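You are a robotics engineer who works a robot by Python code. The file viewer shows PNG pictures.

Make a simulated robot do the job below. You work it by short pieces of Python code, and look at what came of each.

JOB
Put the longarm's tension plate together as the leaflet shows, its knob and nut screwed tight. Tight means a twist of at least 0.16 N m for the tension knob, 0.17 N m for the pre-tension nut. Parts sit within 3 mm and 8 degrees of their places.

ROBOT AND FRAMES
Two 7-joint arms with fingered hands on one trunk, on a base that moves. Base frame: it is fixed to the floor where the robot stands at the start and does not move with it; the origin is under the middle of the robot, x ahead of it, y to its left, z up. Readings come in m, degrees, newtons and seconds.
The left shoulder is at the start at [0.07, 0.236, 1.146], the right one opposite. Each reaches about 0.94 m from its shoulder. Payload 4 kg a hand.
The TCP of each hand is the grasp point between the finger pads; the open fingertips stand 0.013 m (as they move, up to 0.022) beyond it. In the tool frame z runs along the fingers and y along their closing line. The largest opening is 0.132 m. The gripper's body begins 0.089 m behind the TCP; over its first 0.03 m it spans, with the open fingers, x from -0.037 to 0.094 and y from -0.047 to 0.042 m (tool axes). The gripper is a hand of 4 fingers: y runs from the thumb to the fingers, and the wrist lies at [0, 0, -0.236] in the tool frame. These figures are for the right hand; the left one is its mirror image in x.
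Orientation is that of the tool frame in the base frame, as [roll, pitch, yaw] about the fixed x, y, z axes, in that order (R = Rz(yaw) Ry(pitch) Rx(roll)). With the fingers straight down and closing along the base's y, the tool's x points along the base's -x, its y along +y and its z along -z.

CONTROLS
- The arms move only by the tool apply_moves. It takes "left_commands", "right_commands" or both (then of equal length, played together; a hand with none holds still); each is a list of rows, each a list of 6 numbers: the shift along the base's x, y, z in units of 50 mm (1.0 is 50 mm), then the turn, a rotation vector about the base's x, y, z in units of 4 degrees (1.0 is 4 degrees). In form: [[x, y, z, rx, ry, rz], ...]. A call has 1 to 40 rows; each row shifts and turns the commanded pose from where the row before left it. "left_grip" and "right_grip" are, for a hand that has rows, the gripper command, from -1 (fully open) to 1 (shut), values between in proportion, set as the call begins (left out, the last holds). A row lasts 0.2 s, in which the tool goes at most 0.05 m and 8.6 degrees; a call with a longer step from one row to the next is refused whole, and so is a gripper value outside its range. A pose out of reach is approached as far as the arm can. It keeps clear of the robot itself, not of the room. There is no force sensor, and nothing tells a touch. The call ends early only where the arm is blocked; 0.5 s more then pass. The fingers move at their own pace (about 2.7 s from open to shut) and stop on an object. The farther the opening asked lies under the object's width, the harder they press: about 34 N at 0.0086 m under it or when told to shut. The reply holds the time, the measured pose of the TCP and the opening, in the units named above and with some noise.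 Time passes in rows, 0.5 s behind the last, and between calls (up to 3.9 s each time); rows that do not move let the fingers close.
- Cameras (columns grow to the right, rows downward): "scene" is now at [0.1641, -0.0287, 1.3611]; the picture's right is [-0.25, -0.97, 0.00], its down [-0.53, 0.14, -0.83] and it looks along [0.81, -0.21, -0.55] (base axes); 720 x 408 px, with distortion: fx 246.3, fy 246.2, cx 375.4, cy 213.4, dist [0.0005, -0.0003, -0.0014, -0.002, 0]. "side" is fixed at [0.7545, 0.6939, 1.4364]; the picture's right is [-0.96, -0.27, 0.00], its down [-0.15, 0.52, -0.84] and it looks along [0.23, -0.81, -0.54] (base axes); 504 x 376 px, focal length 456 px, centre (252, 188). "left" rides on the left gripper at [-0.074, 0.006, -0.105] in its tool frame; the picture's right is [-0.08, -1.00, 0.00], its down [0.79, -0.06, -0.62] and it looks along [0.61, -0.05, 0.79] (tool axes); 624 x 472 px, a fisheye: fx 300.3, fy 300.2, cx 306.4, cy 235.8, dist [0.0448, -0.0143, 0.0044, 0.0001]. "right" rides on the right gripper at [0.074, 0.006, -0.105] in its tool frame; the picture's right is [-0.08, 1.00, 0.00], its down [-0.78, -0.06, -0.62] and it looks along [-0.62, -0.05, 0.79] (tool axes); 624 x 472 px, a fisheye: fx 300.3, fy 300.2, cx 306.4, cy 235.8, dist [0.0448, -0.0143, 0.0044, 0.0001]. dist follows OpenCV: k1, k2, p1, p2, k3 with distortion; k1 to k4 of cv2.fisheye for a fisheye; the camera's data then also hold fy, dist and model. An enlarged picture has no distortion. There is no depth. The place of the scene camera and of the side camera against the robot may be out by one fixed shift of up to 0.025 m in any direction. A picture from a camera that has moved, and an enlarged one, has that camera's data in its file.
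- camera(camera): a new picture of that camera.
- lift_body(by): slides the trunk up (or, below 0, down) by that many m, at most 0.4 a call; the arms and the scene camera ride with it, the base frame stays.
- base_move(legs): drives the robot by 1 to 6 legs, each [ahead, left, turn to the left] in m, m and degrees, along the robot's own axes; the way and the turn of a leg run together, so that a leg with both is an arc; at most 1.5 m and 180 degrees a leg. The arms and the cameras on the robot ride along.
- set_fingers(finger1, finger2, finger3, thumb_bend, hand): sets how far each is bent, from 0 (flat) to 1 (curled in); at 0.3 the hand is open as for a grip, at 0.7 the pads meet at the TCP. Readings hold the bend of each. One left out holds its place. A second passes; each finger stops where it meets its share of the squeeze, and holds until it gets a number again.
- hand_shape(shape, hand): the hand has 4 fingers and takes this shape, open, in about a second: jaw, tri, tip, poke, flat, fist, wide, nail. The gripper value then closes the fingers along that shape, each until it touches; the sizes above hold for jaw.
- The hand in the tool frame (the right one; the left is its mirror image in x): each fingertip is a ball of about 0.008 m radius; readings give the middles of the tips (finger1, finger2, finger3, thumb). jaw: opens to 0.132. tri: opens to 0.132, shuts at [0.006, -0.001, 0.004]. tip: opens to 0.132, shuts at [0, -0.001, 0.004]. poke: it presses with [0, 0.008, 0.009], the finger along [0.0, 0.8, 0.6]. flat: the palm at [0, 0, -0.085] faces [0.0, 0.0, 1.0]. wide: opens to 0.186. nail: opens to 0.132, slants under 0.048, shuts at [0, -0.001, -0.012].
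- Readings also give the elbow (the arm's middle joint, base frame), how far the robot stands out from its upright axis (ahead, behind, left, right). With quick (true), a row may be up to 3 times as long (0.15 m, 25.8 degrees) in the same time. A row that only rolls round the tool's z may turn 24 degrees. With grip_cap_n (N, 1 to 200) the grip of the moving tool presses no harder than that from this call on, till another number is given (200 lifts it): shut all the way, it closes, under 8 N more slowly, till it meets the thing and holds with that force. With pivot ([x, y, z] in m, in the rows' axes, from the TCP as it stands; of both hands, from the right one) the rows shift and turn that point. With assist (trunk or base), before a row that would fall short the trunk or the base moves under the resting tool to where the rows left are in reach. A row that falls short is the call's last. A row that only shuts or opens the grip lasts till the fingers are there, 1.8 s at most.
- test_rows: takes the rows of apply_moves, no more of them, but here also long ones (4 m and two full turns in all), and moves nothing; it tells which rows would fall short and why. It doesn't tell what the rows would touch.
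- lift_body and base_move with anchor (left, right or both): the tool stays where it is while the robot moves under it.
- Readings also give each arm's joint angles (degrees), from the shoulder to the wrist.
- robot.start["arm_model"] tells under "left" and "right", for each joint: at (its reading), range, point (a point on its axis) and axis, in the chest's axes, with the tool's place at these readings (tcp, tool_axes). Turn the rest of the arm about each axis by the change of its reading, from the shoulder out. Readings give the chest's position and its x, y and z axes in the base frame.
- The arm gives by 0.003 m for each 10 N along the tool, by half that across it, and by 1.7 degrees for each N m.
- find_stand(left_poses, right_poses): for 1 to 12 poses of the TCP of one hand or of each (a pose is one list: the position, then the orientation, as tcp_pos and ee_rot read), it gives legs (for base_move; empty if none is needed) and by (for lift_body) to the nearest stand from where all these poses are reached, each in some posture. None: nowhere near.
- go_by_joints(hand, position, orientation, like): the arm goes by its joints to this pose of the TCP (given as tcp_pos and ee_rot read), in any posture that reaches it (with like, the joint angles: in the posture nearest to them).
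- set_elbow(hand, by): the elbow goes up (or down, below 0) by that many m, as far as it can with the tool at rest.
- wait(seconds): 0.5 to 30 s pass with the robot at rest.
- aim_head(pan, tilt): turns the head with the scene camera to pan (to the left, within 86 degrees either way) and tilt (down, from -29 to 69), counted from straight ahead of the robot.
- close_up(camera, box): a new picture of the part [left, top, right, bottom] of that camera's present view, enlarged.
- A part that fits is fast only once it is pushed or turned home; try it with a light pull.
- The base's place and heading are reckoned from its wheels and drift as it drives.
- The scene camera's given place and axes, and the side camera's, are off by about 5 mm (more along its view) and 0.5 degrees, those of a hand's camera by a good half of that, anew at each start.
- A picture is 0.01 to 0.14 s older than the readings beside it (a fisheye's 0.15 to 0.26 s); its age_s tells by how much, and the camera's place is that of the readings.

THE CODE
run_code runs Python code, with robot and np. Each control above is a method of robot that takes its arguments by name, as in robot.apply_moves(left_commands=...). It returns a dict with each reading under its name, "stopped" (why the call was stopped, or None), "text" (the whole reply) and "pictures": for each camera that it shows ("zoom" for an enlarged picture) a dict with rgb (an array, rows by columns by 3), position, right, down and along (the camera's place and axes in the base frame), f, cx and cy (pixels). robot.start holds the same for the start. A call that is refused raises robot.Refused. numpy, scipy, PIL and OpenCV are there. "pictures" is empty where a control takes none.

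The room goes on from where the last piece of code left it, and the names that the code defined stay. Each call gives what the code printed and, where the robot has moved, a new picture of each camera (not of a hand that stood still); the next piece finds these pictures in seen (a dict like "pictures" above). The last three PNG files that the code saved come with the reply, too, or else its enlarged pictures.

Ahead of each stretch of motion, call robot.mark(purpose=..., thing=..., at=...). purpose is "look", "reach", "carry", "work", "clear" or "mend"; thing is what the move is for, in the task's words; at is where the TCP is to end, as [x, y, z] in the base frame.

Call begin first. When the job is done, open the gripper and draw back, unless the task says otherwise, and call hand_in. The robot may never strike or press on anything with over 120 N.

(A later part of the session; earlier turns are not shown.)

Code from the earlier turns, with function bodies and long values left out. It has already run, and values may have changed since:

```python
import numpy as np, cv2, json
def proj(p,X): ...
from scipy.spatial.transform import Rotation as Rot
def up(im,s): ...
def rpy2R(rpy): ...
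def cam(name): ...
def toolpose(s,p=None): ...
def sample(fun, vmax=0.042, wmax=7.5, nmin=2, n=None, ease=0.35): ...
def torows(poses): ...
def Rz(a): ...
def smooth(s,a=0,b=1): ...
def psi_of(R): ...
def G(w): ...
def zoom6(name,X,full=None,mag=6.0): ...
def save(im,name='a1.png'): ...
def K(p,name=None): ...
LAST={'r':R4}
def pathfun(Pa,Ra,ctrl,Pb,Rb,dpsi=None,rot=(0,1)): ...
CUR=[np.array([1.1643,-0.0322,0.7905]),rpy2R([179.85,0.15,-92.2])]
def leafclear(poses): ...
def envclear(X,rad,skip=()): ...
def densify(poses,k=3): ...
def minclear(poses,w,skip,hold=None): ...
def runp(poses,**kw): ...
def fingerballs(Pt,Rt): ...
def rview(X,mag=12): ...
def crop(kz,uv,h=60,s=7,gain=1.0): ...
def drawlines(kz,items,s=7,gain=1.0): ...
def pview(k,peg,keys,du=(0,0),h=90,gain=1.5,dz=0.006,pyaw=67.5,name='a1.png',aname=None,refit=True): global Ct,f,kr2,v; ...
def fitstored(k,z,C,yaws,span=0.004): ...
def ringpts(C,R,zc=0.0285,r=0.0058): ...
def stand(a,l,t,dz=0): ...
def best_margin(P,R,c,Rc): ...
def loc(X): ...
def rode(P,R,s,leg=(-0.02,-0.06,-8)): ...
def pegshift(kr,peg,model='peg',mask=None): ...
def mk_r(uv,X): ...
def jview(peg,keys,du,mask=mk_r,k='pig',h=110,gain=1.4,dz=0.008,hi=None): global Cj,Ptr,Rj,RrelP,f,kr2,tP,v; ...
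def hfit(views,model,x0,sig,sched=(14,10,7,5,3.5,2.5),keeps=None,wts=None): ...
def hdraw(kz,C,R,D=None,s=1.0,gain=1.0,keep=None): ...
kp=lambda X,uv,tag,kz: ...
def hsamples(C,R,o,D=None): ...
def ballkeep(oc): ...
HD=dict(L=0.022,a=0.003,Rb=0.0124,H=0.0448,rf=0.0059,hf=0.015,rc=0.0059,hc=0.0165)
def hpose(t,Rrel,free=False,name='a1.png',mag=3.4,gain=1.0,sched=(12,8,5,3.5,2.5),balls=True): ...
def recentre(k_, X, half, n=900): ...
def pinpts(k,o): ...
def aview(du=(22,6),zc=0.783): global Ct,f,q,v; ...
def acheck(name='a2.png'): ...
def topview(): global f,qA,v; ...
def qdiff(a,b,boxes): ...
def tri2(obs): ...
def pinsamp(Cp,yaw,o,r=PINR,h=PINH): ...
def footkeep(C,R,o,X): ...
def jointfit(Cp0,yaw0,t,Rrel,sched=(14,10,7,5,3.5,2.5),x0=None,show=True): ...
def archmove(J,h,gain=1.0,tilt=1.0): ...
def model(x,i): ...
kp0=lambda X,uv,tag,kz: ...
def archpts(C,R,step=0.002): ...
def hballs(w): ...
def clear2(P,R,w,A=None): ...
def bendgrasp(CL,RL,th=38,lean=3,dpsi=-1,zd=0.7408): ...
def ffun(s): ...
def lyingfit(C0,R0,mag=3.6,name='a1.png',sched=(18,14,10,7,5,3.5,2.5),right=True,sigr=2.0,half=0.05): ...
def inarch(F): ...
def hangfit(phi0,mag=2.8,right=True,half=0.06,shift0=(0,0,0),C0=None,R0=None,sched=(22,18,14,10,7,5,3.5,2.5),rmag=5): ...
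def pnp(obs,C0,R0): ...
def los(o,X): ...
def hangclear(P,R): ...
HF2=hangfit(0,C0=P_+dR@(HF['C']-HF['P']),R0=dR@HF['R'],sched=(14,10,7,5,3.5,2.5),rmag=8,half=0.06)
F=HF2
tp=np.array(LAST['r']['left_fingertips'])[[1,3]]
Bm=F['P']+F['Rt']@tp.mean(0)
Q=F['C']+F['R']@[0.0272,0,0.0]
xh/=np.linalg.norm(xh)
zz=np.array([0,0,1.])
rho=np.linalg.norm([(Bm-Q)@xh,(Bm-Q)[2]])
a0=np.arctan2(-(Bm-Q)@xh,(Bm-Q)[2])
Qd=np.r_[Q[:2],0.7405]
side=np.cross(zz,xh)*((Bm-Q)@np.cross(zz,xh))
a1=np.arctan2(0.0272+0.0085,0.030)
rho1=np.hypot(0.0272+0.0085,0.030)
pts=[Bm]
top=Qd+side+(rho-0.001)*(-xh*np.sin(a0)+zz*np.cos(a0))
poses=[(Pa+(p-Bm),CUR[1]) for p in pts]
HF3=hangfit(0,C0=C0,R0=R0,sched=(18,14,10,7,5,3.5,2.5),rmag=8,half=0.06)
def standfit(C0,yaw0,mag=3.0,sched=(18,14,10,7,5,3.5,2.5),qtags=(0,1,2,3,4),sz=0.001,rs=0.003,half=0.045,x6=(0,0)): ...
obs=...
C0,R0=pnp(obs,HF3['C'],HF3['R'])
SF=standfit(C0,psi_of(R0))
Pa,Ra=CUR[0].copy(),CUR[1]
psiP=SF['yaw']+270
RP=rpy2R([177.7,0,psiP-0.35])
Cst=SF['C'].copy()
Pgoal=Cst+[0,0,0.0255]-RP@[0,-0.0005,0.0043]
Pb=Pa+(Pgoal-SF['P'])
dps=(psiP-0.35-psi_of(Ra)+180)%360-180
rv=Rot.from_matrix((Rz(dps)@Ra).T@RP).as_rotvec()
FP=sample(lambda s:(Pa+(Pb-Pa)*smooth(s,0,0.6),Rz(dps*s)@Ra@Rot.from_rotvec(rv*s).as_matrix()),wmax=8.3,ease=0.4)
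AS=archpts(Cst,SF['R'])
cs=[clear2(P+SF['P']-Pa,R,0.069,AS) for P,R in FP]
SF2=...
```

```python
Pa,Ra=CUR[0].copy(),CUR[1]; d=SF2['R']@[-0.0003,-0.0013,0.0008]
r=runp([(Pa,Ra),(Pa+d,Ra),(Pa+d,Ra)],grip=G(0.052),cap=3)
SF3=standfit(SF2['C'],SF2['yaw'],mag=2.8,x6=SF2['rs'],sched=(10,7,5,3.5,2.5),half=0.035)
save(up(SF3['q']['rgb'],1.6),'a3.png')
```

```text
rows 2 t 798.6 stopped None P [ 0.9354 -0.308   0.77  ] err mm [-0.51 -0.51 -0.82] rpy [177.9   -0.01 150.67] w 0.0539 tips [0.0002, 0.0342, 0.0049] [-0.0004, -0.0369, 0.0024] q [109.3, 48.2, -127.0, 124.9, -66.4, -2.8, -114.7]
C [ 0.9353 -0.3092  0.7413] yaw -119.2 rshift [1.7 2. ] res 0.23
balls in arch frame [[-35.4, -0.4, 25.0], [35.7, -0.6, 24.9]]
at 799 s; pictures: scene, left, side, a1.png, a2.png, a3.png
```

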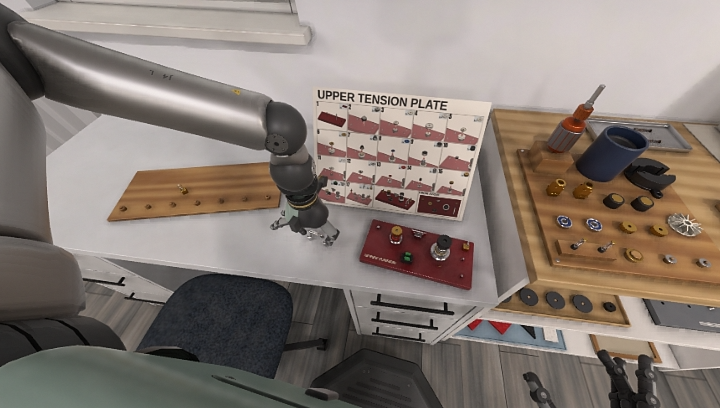

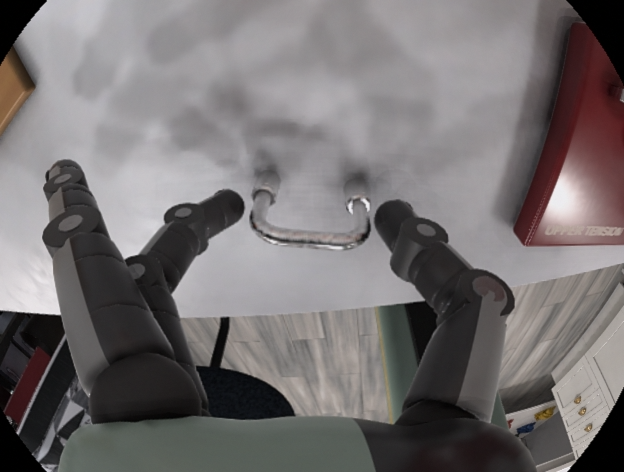

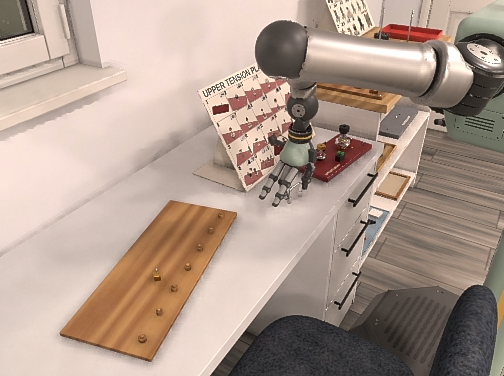

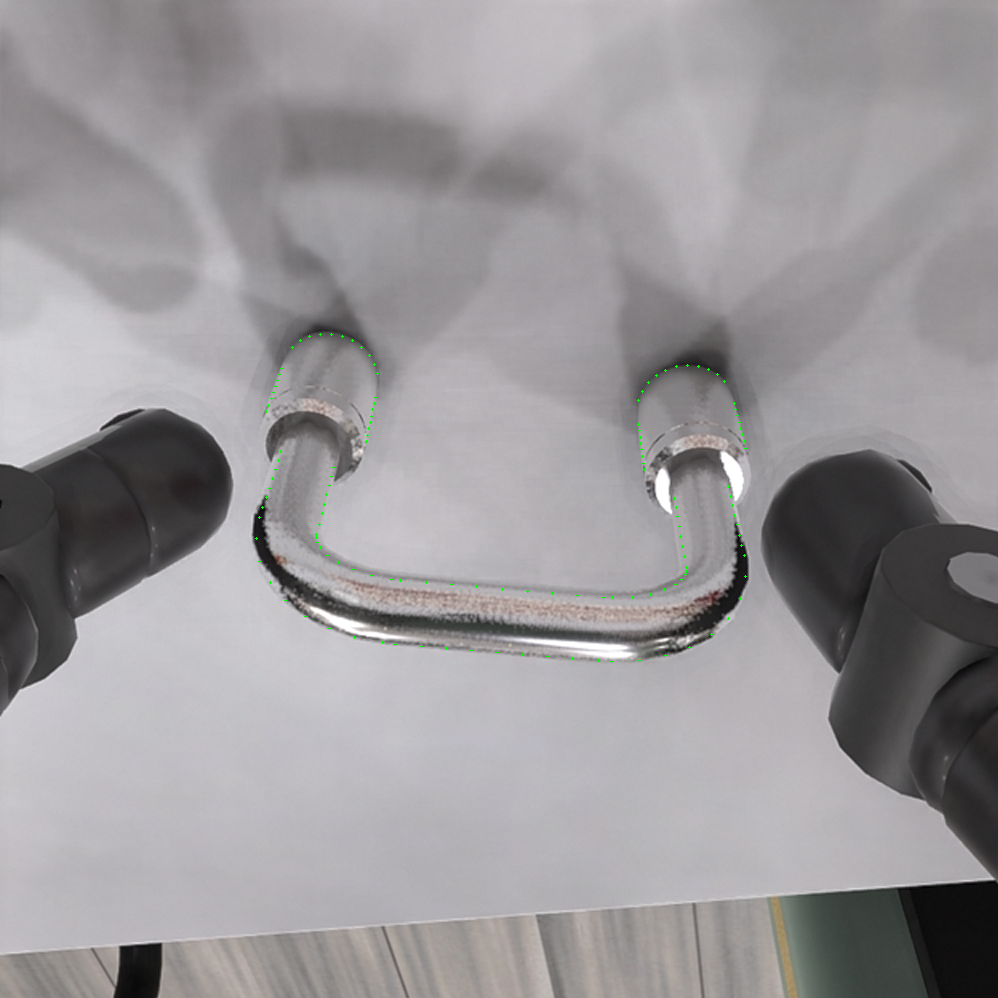

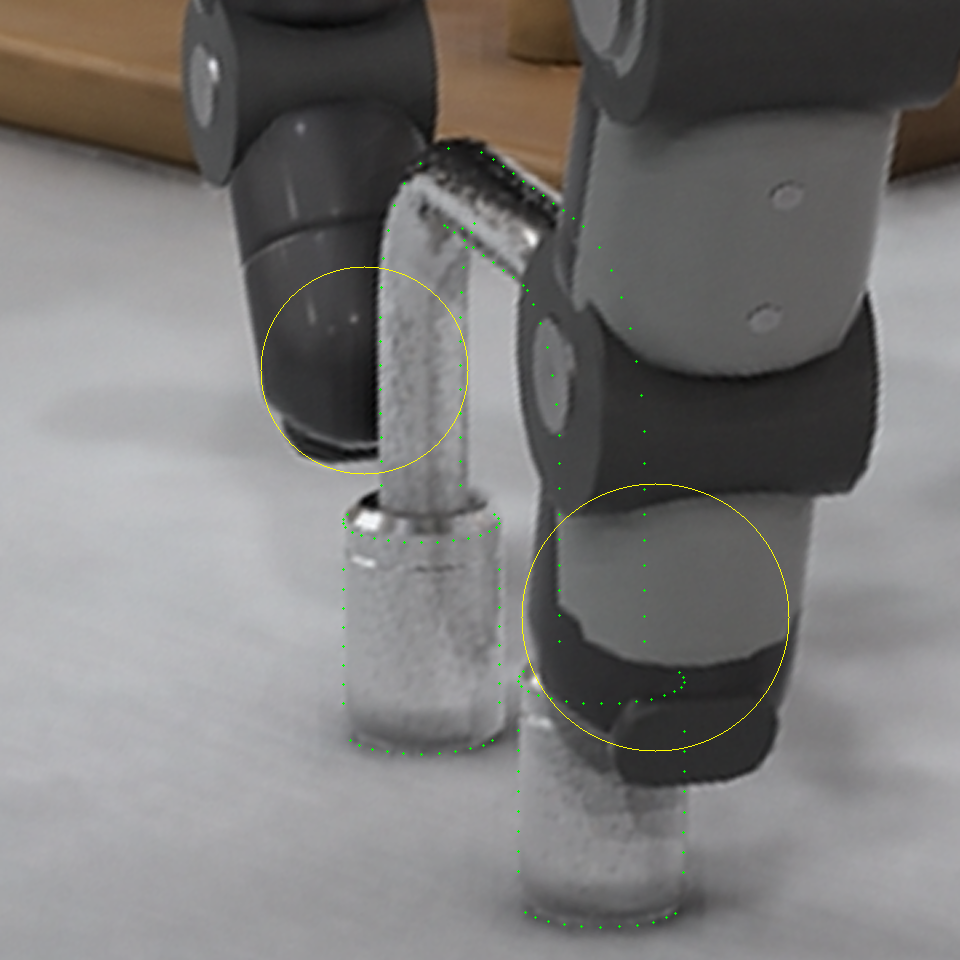

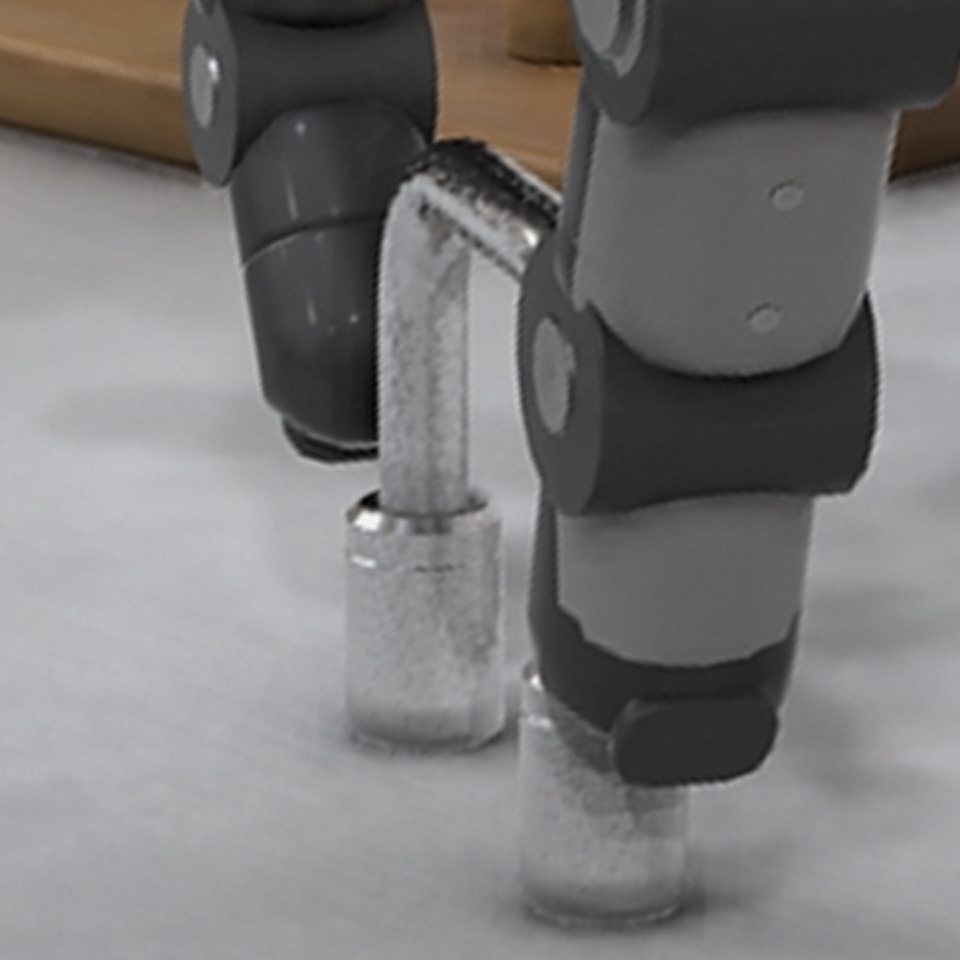

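```python
Pa,Ra=CUR[0].copy(),CUR[1]; d=SF3['R']@[0.0,0.0005,0.0]
r=runp([(Pa,Ra),(Pa+d,Ra),(Pa+d,Ra)],grip=G(0.040),cap=4)
SF4=standfit(SF3['C'],SF3['yaw'],mag=2.8,x6=SF3['rs'],sched=(10,7,5,3.5,2.5),half=0.035,qtags=(0,3))
f=hpose(SF4['Rt'].T@(SF4['C']-SF4['P']),SF4['Rt'].T@SF4['R'],free=True,name='a3.png')
```

```text
rows 2 t 799.9 stopped None P [ 0.9354 -0.3081  0.7699] err mm [-0.95 -0.36 -0.92] rpy [177.9   -0.01 150.67] w 0.0472 tips [-0.0003, 0.0293, 0.0056] [0.0003, -0.034, 0.0027] q [109.3, 48.2, -127.0, 124.9, -66.4, -2.8, -114.7]
C [ 0.9351 -0.3092  0.7411] yaw -119.5 rshift [2.1 2. ] res 0.18
balls in arch frame [[-30.5, -0.4, 24.2], [32.8, -0.2, 24.8]]
arch base in tool [-0.0004 -0.002   0.0284] yaw -119.7 n [ 0.2 -0.3] C [ 0.9353 -0.3092  0.7414] res 0.22 
balls in arch frame mm [[-30.5, -0.4, 23.9], [32.8, -0.6, 24.6]]
at 800 s; pictures: scene, left, side, a1.png, a2.png, a3.png
```

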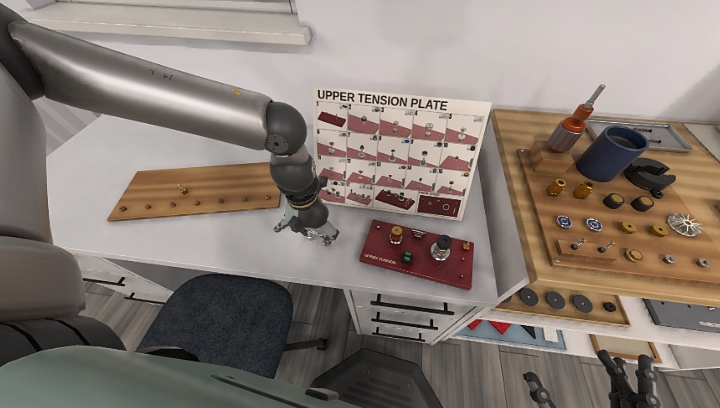

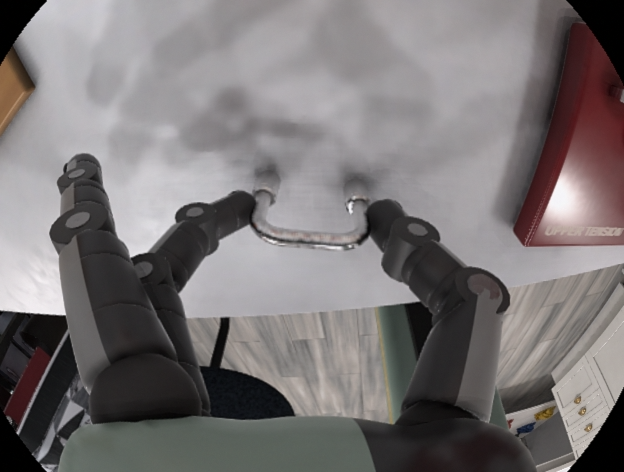

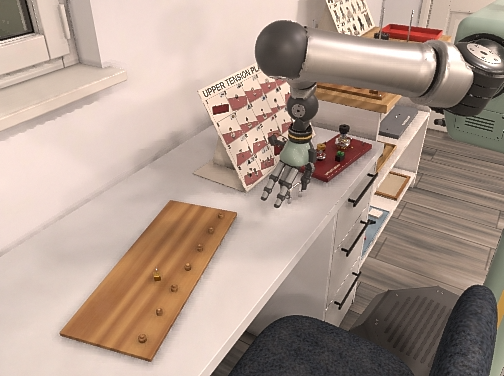

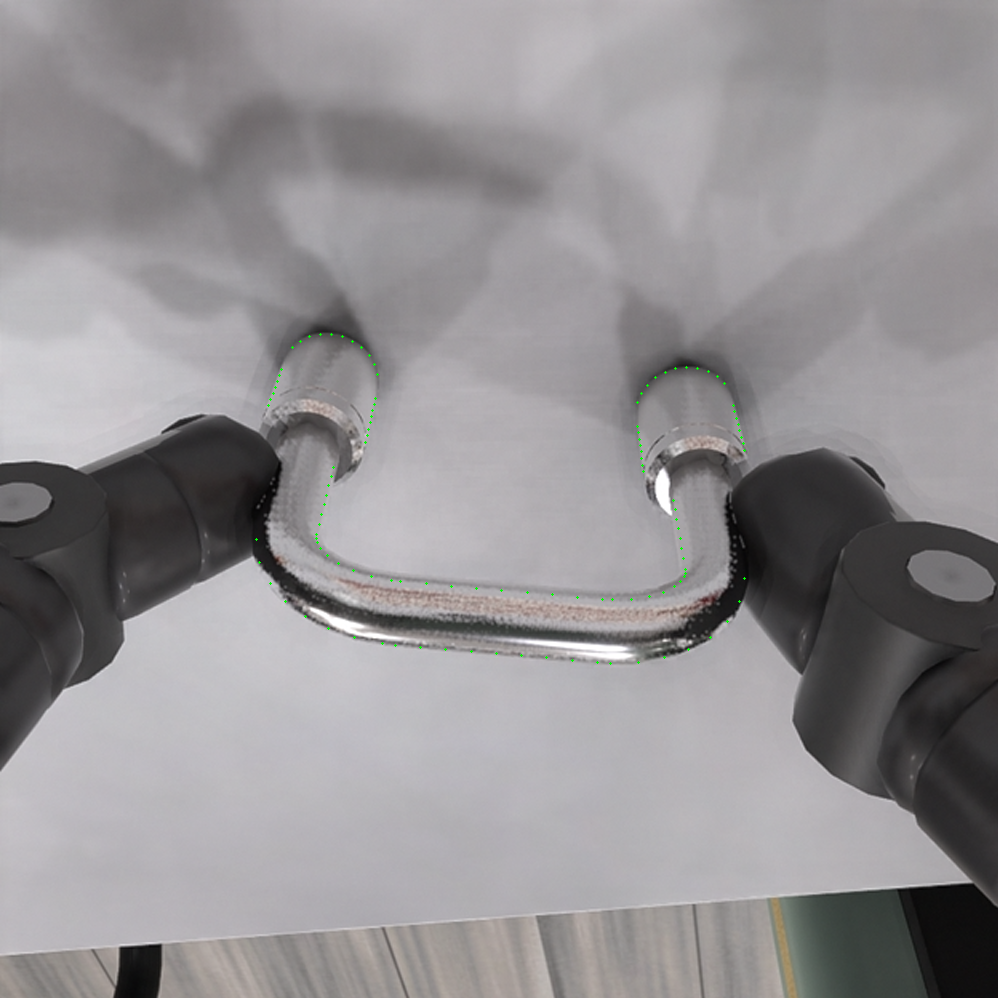

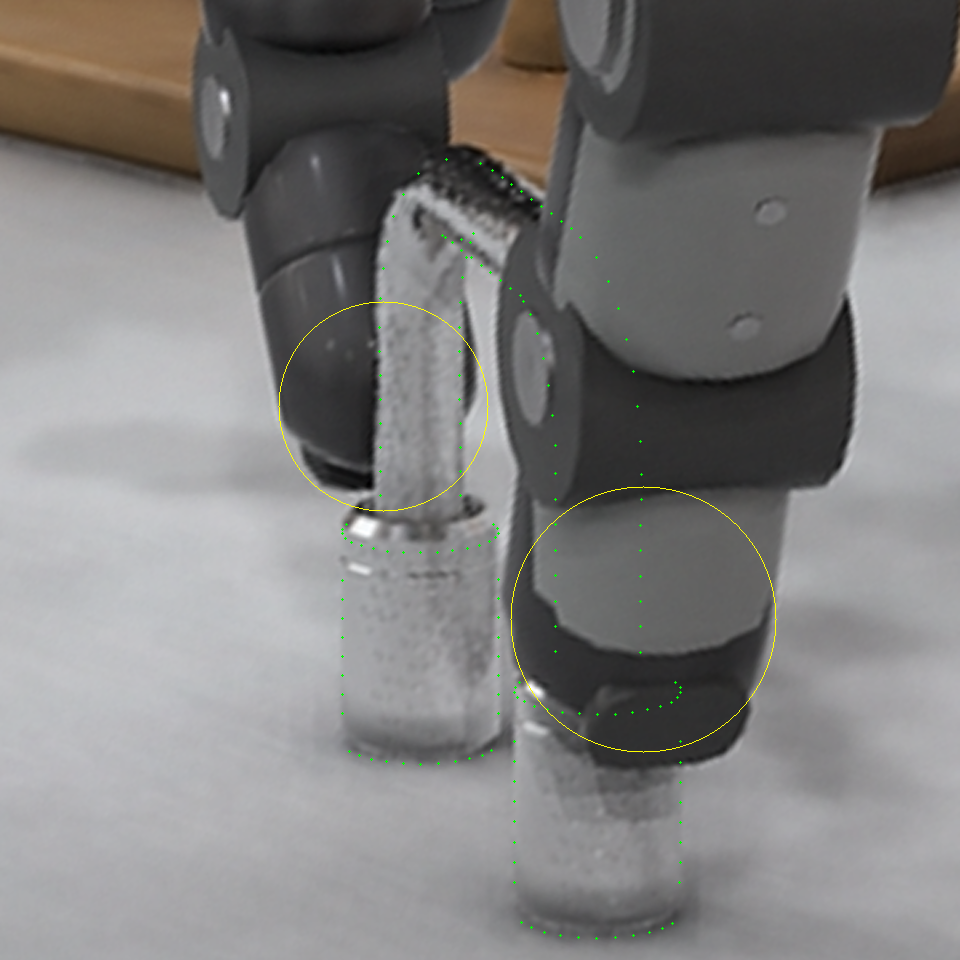

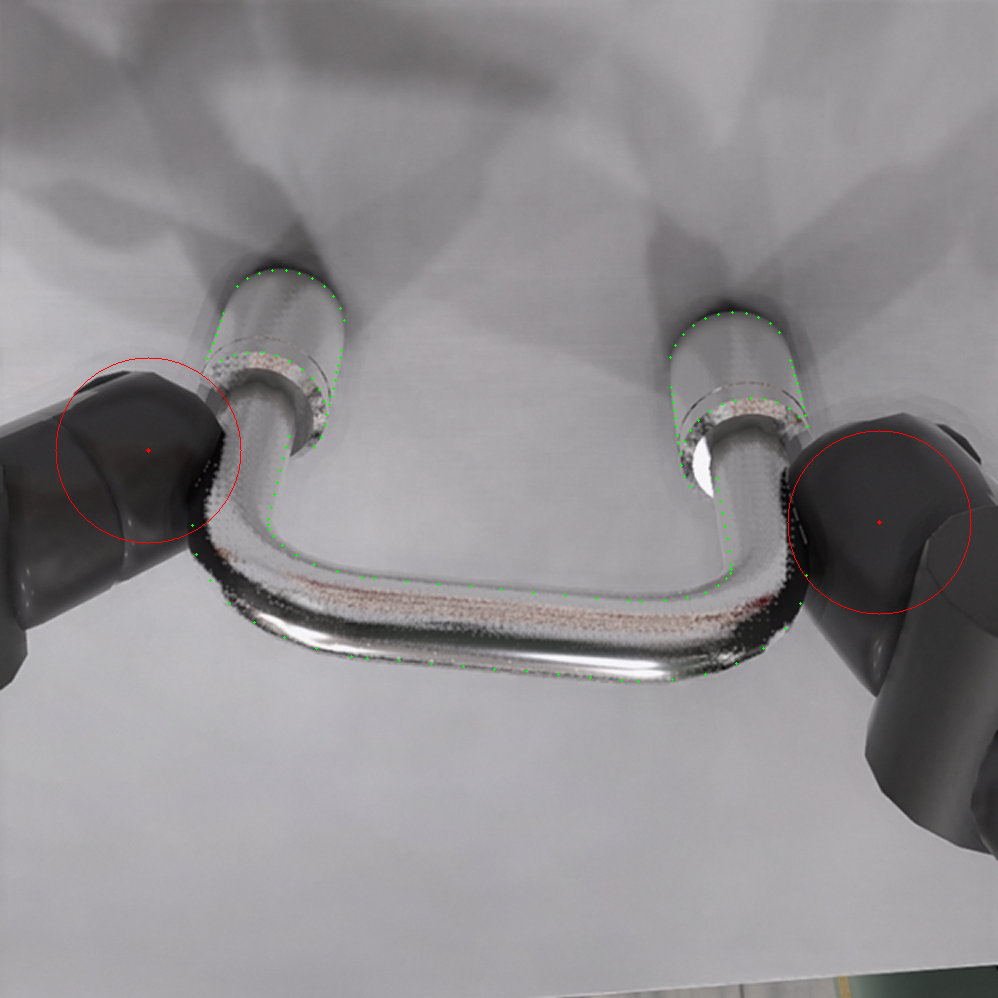

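```python
tS2,RS2=f['t'].copy(),f['Rrel'].copy(); Pa,Ra=CUR[0].copy(),CUR[1]
dyaw=(-23.3-(-119.6)); Rb_=Rz(dyaw)@Ra
Cgoal=np.array([0.8057,-0.6505,0.761+0.023]); Ph=Cgoal-Rz(dyaw)@(f['C']-f['P'])-np.array([0.0005,-0.0015,0])
ctrl=[Pa+[0,0,0.075],np.array([0.885,-0.42,0.905]),np.array([0.815,-0.60,0.905]),Ph+[0,0,0.085]]
FP=sample(pathfun(Pa,Ra,ctrl,Ph,Rb_,dpsi=dyaw,rot=(0.08,0.8)),vmax=0.027,wmax=7,ease=0.27)
A0=archpts(tS2,RS2)
def aclear(P,R): return envclear(P+A0[:,:3]@R.T,A0[:,3],('desk',))
print(len(FP),Ph,minclear(FP,0.047,()),leafclear(FP),min((aclear(P,R) for P,R in densify(FP[1:-2])),key=lambda c:c[0]),robot.test_rows(left_commands=torows(FP))['text'][:30])
print([aclear(P,R) for P,R in FP])
```

```text
23 [ 0.8041 -0.649   0.8125] (0.0141, 'pigR') 0.075 (0.0109, 'main') every row is in reach
left fin
[(0.0937, 'plate'), (0.0932, 'plate'), (0.0898, 'plate'), (0.082, 'plate'), (0.072, 'plate'), (0.0654, 'plate'), (0.0649, 'plate'), (0.07, 'plate'), (0.0582, 'pre'), (0.0488, 'pre'), (0.0445, 'pre'), (0.045, 'pre'), (0.0487, 'pre'), (0.0556, 'pre'), (0.0429, 'main'), (0.0294, 'main'), (0.0212, 'main'), (0.0162, 'main'), (0.0128, 'main'), (0.0267, 'main'), (0.0278, 'pigR'), (0.0144, 'h1'), (0.0072, 'h1')]
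at 800 s; pictures: scene, side
```

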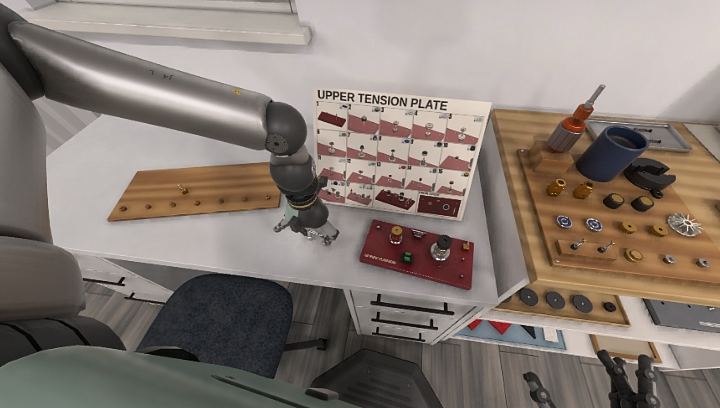

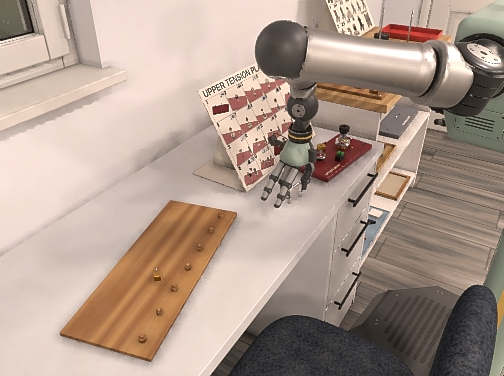

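```python
ctrl=[Pa+[0,0,0.075],np.array([0.875,-0.44,0.90]),np.array([0.803,-0.655,0.915]),Ph+[0,0,0.095]]
FP=sample(pathfun(Pa,Ra,ctrl,Ph,Rb_,dpsi=dyaw,rot=(0.08,0.75)),vmax=0.027,wmax=7,ease=0.27)
c=min((aclear(P,R) for P,R in densify(FP[1:-2])),key=lambda c:c[0]); print(len(FP),minclear(FP,0.047,()),c)
robot.mark(purpose='carry',thing='arch guide onto its two pins',at=[float(Ph[0]),float(Ph[1]),0.789])
if c[0]>0.015:
    r=runp(FP,hold=1)
    J=jointfit(np.array([0.8055,-0.6505,0.761]),-23.2,tS2,RS2,sched=(18,14,10,7,5,3.5,2.5))
    print('in tool',J['t'],'was',tS2,'balls',((np.array(LAST['r']['left_fingertips'])[[1,3]]*[0,1,1]-J['t'])@J['Rrel']*1e3).round(1))
```

```text
24 (0.0141, 'pigR') (0.0227, 'main')
rows 24 t 805.4 stopped None P [ 0.8046 -0.6508  0.8131] err mm [ 0.41 -1.86  0.6 ] rpy [ 177.99    0.04 -112.82] w 0.047 tips [-0.0003, 0.0293, 0.0056] [0.0003, -0.034, 0.0027] q [106.3, -8.1, -111.4, 92.4, -65.2, 17.1, 10.3]
feet-pins mm (rear, front) [[-0.68, -1.52, 24.15], [-0.67, -1.51, 23.84]] arch yaw -23.2 tilt [0.2 1.4] pins [ 0.8064 -0.6495  0.7602] -23.14 rshift [ 1.4  1.1 -0.2] res 0.18
in tool [-0.0003 -0.0022  0.0288] was [-0.0004 -0.002   0.0284] balls [[-30.5  -1.1  24.5]
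 [ 32.9  -0.7  24.7]]
at 805 s; pictures: scene, right, left, side, a1.png, a2.png
```

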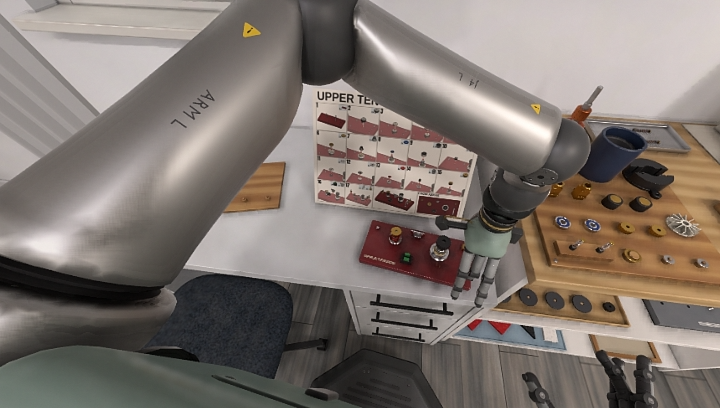

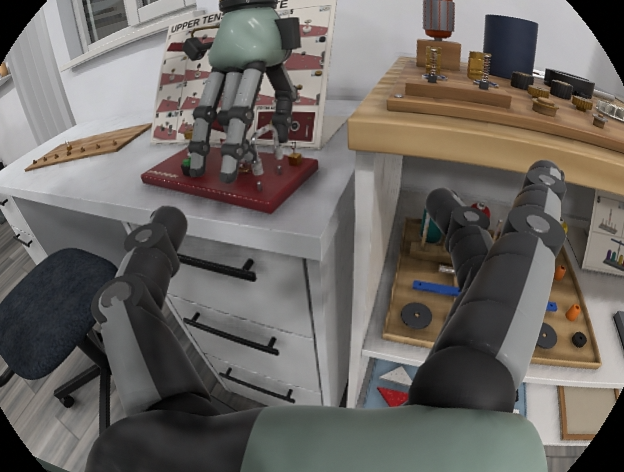

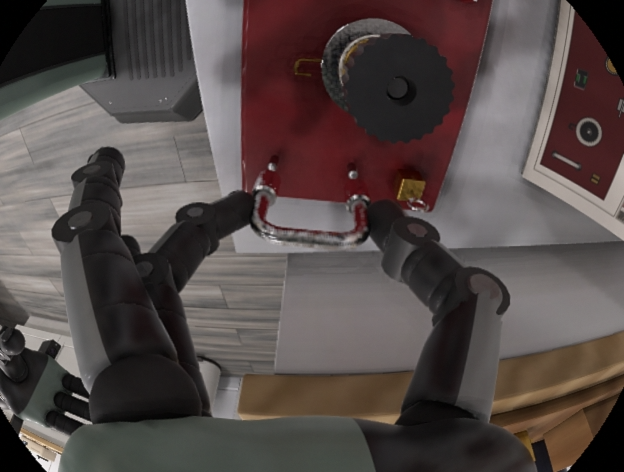

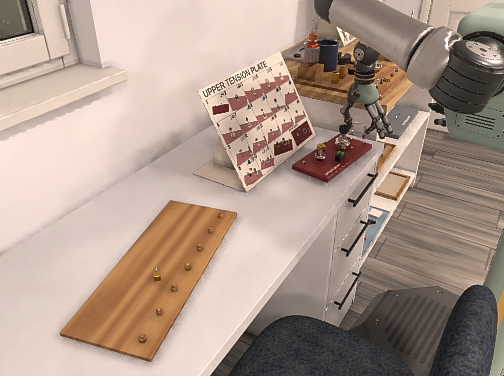

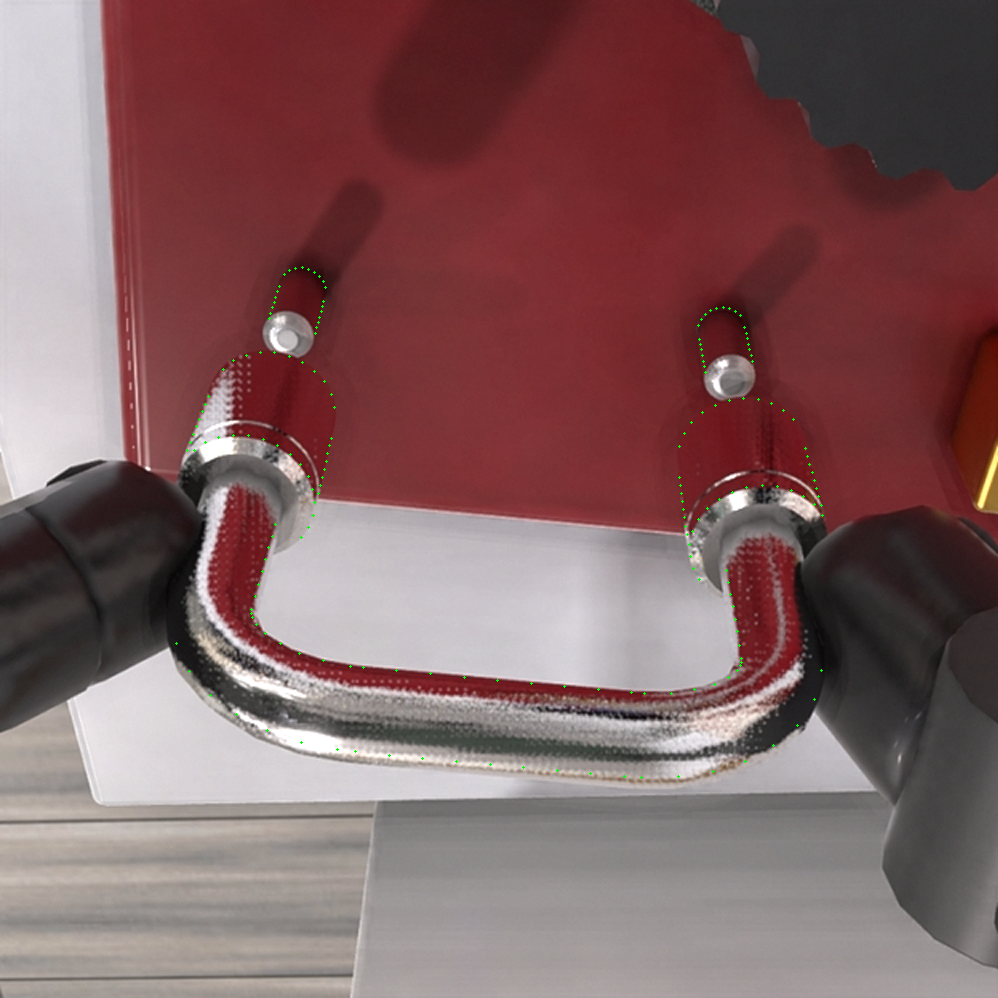

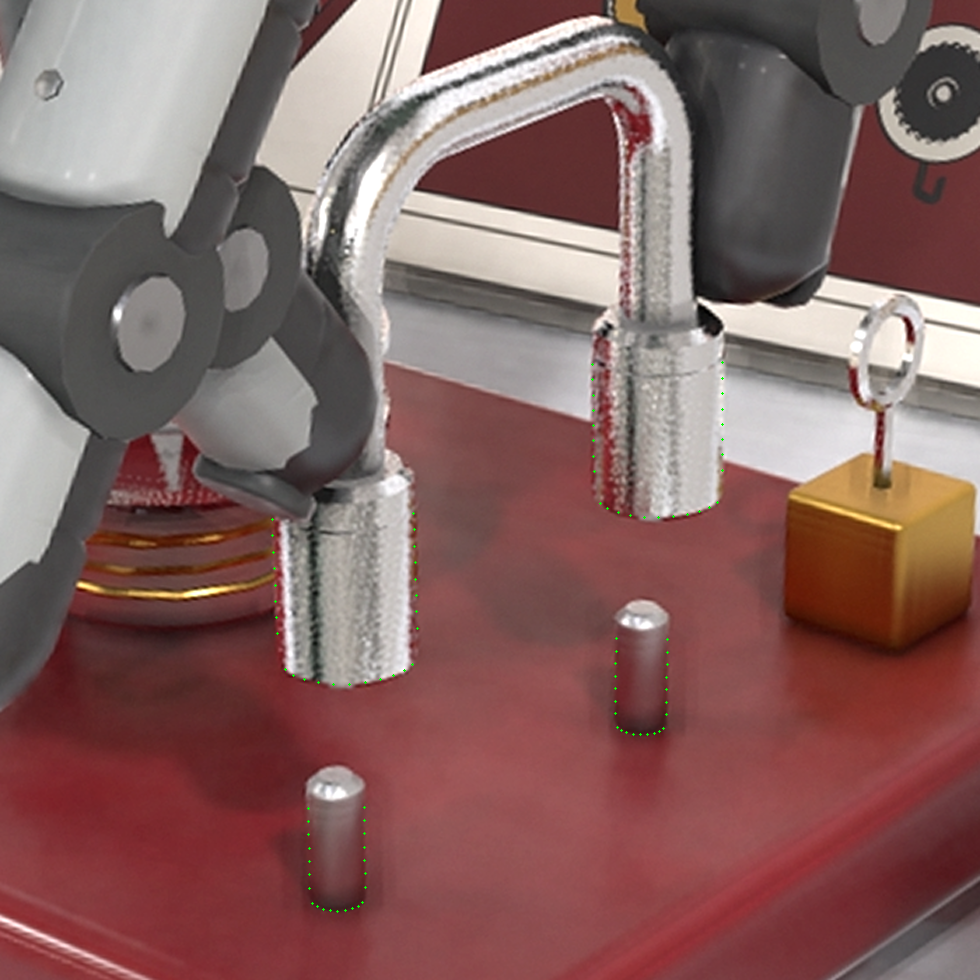

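```python
Pt_,Rt_=archmove(J,0.0142,tilt=0.0); print(Pt_-CUR[0])
Pa=CUR[0].copy(); d=Pt_-Pa
r=runp([(Pa,CUR[1])]+[(Pa+np.r_[d[:2]*a,d[2]*b],CUR[1]) for a,b in ((0.6,0.25),(1,0.7),(1,1))],hold=1)
J=jointfit(J['Cp'],J['yp'],J['t'],J['Rrel'],x0=np.r_[np.zeros(10),J['x'][10:]],sched=(14,10,7,5,3.5,2.5))
print('balls',((np.array(LAST['r']['left_fingertips'])[[1,3]]*[0,1,1]-J['t'])@J['Rrel']*1e3).round(1))
```

```text
[ 0.0007  0.0015 -0.0098]
rows 4 t 806.4 stopped None P [ 0.8066 -0.649   0.8032] err mm [ 1.83 -1.57  0.45] rpy [ 177.93    0.07 -112.85] w 0.047 tips [-0.0003, 0.0293, 0.0056] [0.0003, -0.034, 0.0027] q [105.3, -8.2, -112.3, 92.1, -64.7, 16.2, 10.0]
feet-pins mm (rear, front) [[1.86, 0.65, 14.95], [1.81, 0.5, 14.56]] arch yaw -23.1 tilt [-0.   1.2] pins [ 0.806  -0.65    0.7589] -23.29 rshift [ 1.  -0.4  0.1] res 0.2
balls [[-30.5  -0.7  25.3]
 [ 32.9  -0.4  25.3]]
at 806 s; pictures: scene, left, side, a1.png, a2.png
```

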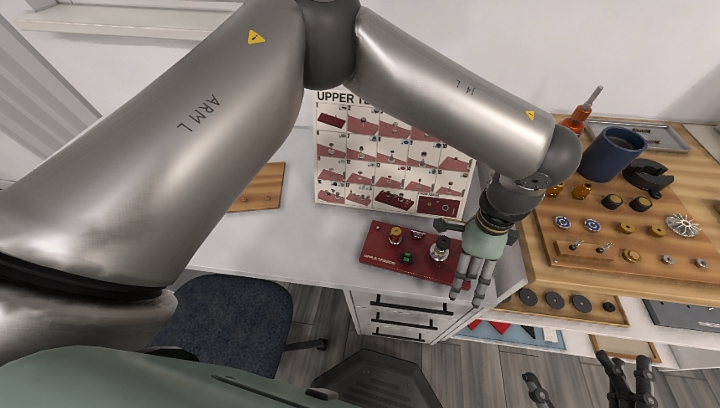

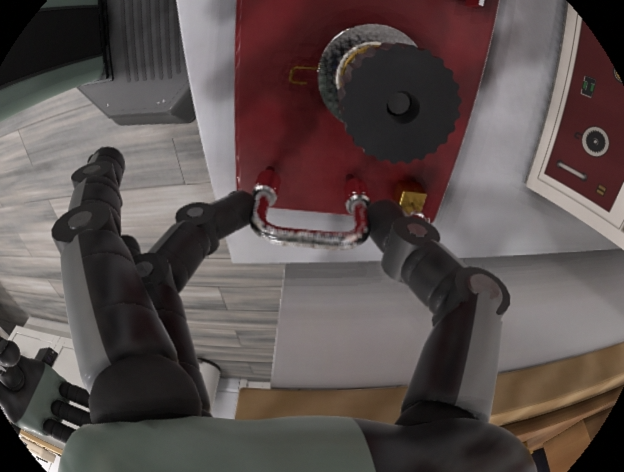

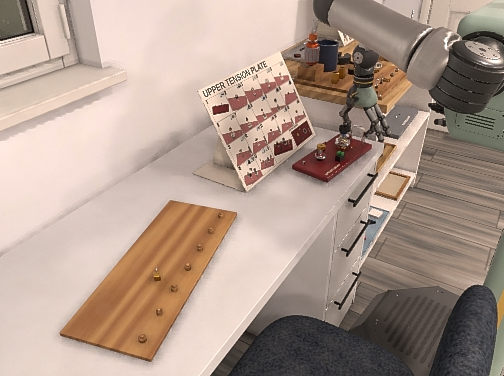

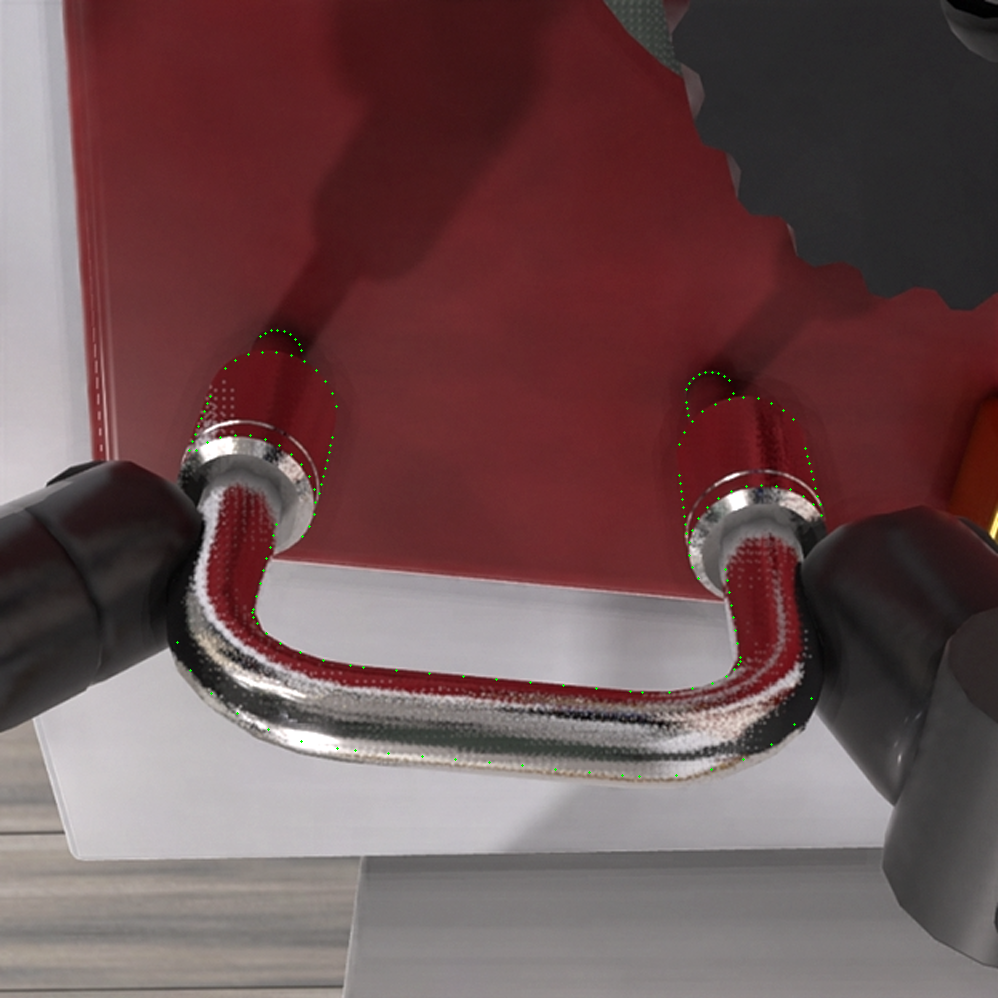

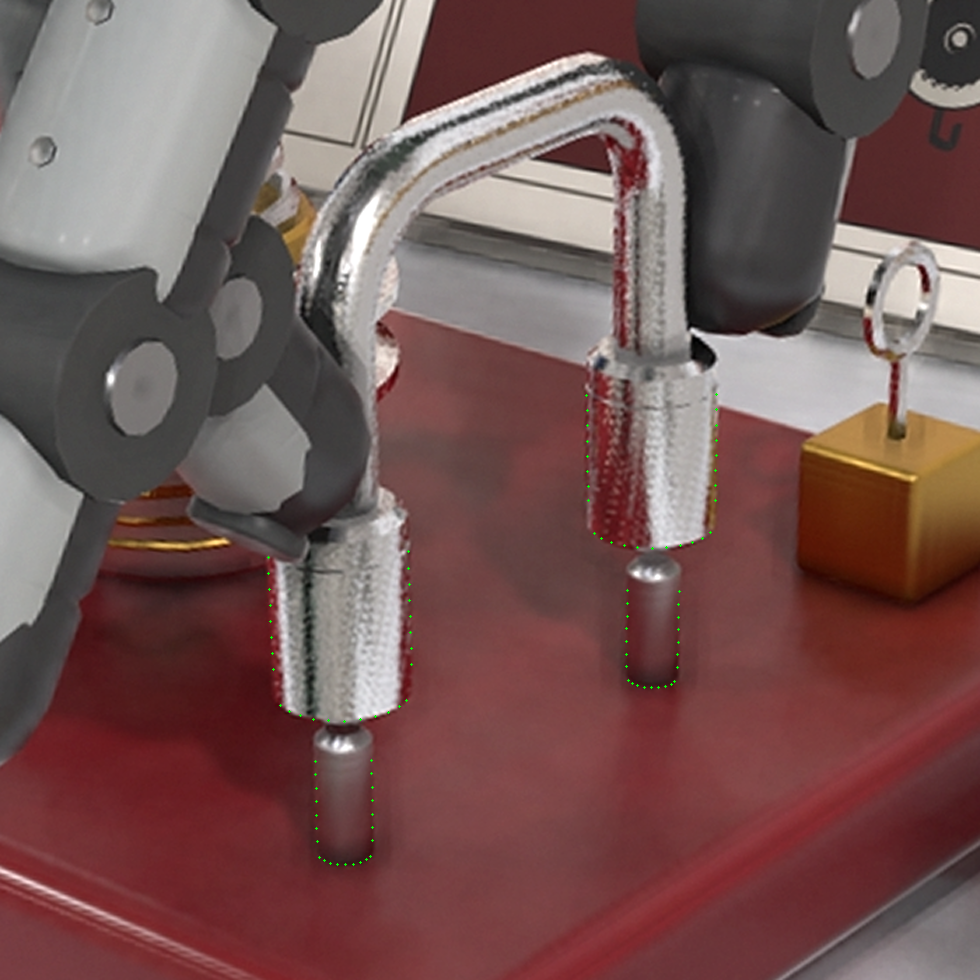

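```python
Pa=CUR[0].copy(); d=np.array([-0.0010,-0.0003,-0.002])
r=runp([(Pa,CUR[1]),(Pa+d*[1,1,0.5],CUR[1]),(Pa+d,CUR[1])])
J=jointfit(J['Cp'],J['yp'],J['t'],J['Rrel'],x0=np.r_[np.zeros(10),J['x'][10:]],sched=(14,10,7,5,3.5,2.5))
print('balls',((np.array(LAST['r']['left_fingertips'])[[1,3]]*[0,1,1]-J['t'])@J['Rrel']*1e3).round(1))
```

```text
rows 2 t 807.1 stopped None P [ 0.8041 -0.649   0.8014] err mm [ 0.3  -1.23  0.66] rpy [ 177.95    0.07 -112.99] w 0.047 tips [-0.0003, 0.0293, 0.0056] [0.0003, -0.034, 0.0027] q [105.0, -8.3, -112.3, 92.2, -64.6, 15.9, 10.2]
feet-pins mm (rear, front) [[-0.42, 0.71, 12.71], [-0.4, 0.74, 12.35]] arch yaw -23.2 tilt [-0.   1.2] pins [ 0.8057 -0.6502  0.7593] -23.14 rshift [ 1.  -0.1  1.5] res 0.2
balls [[-30.5  -0.6  25.3]
 [ 32.9  -0.4  25.4]]
at 807 s; pictures: scene, side, a1.png, a2.png
```

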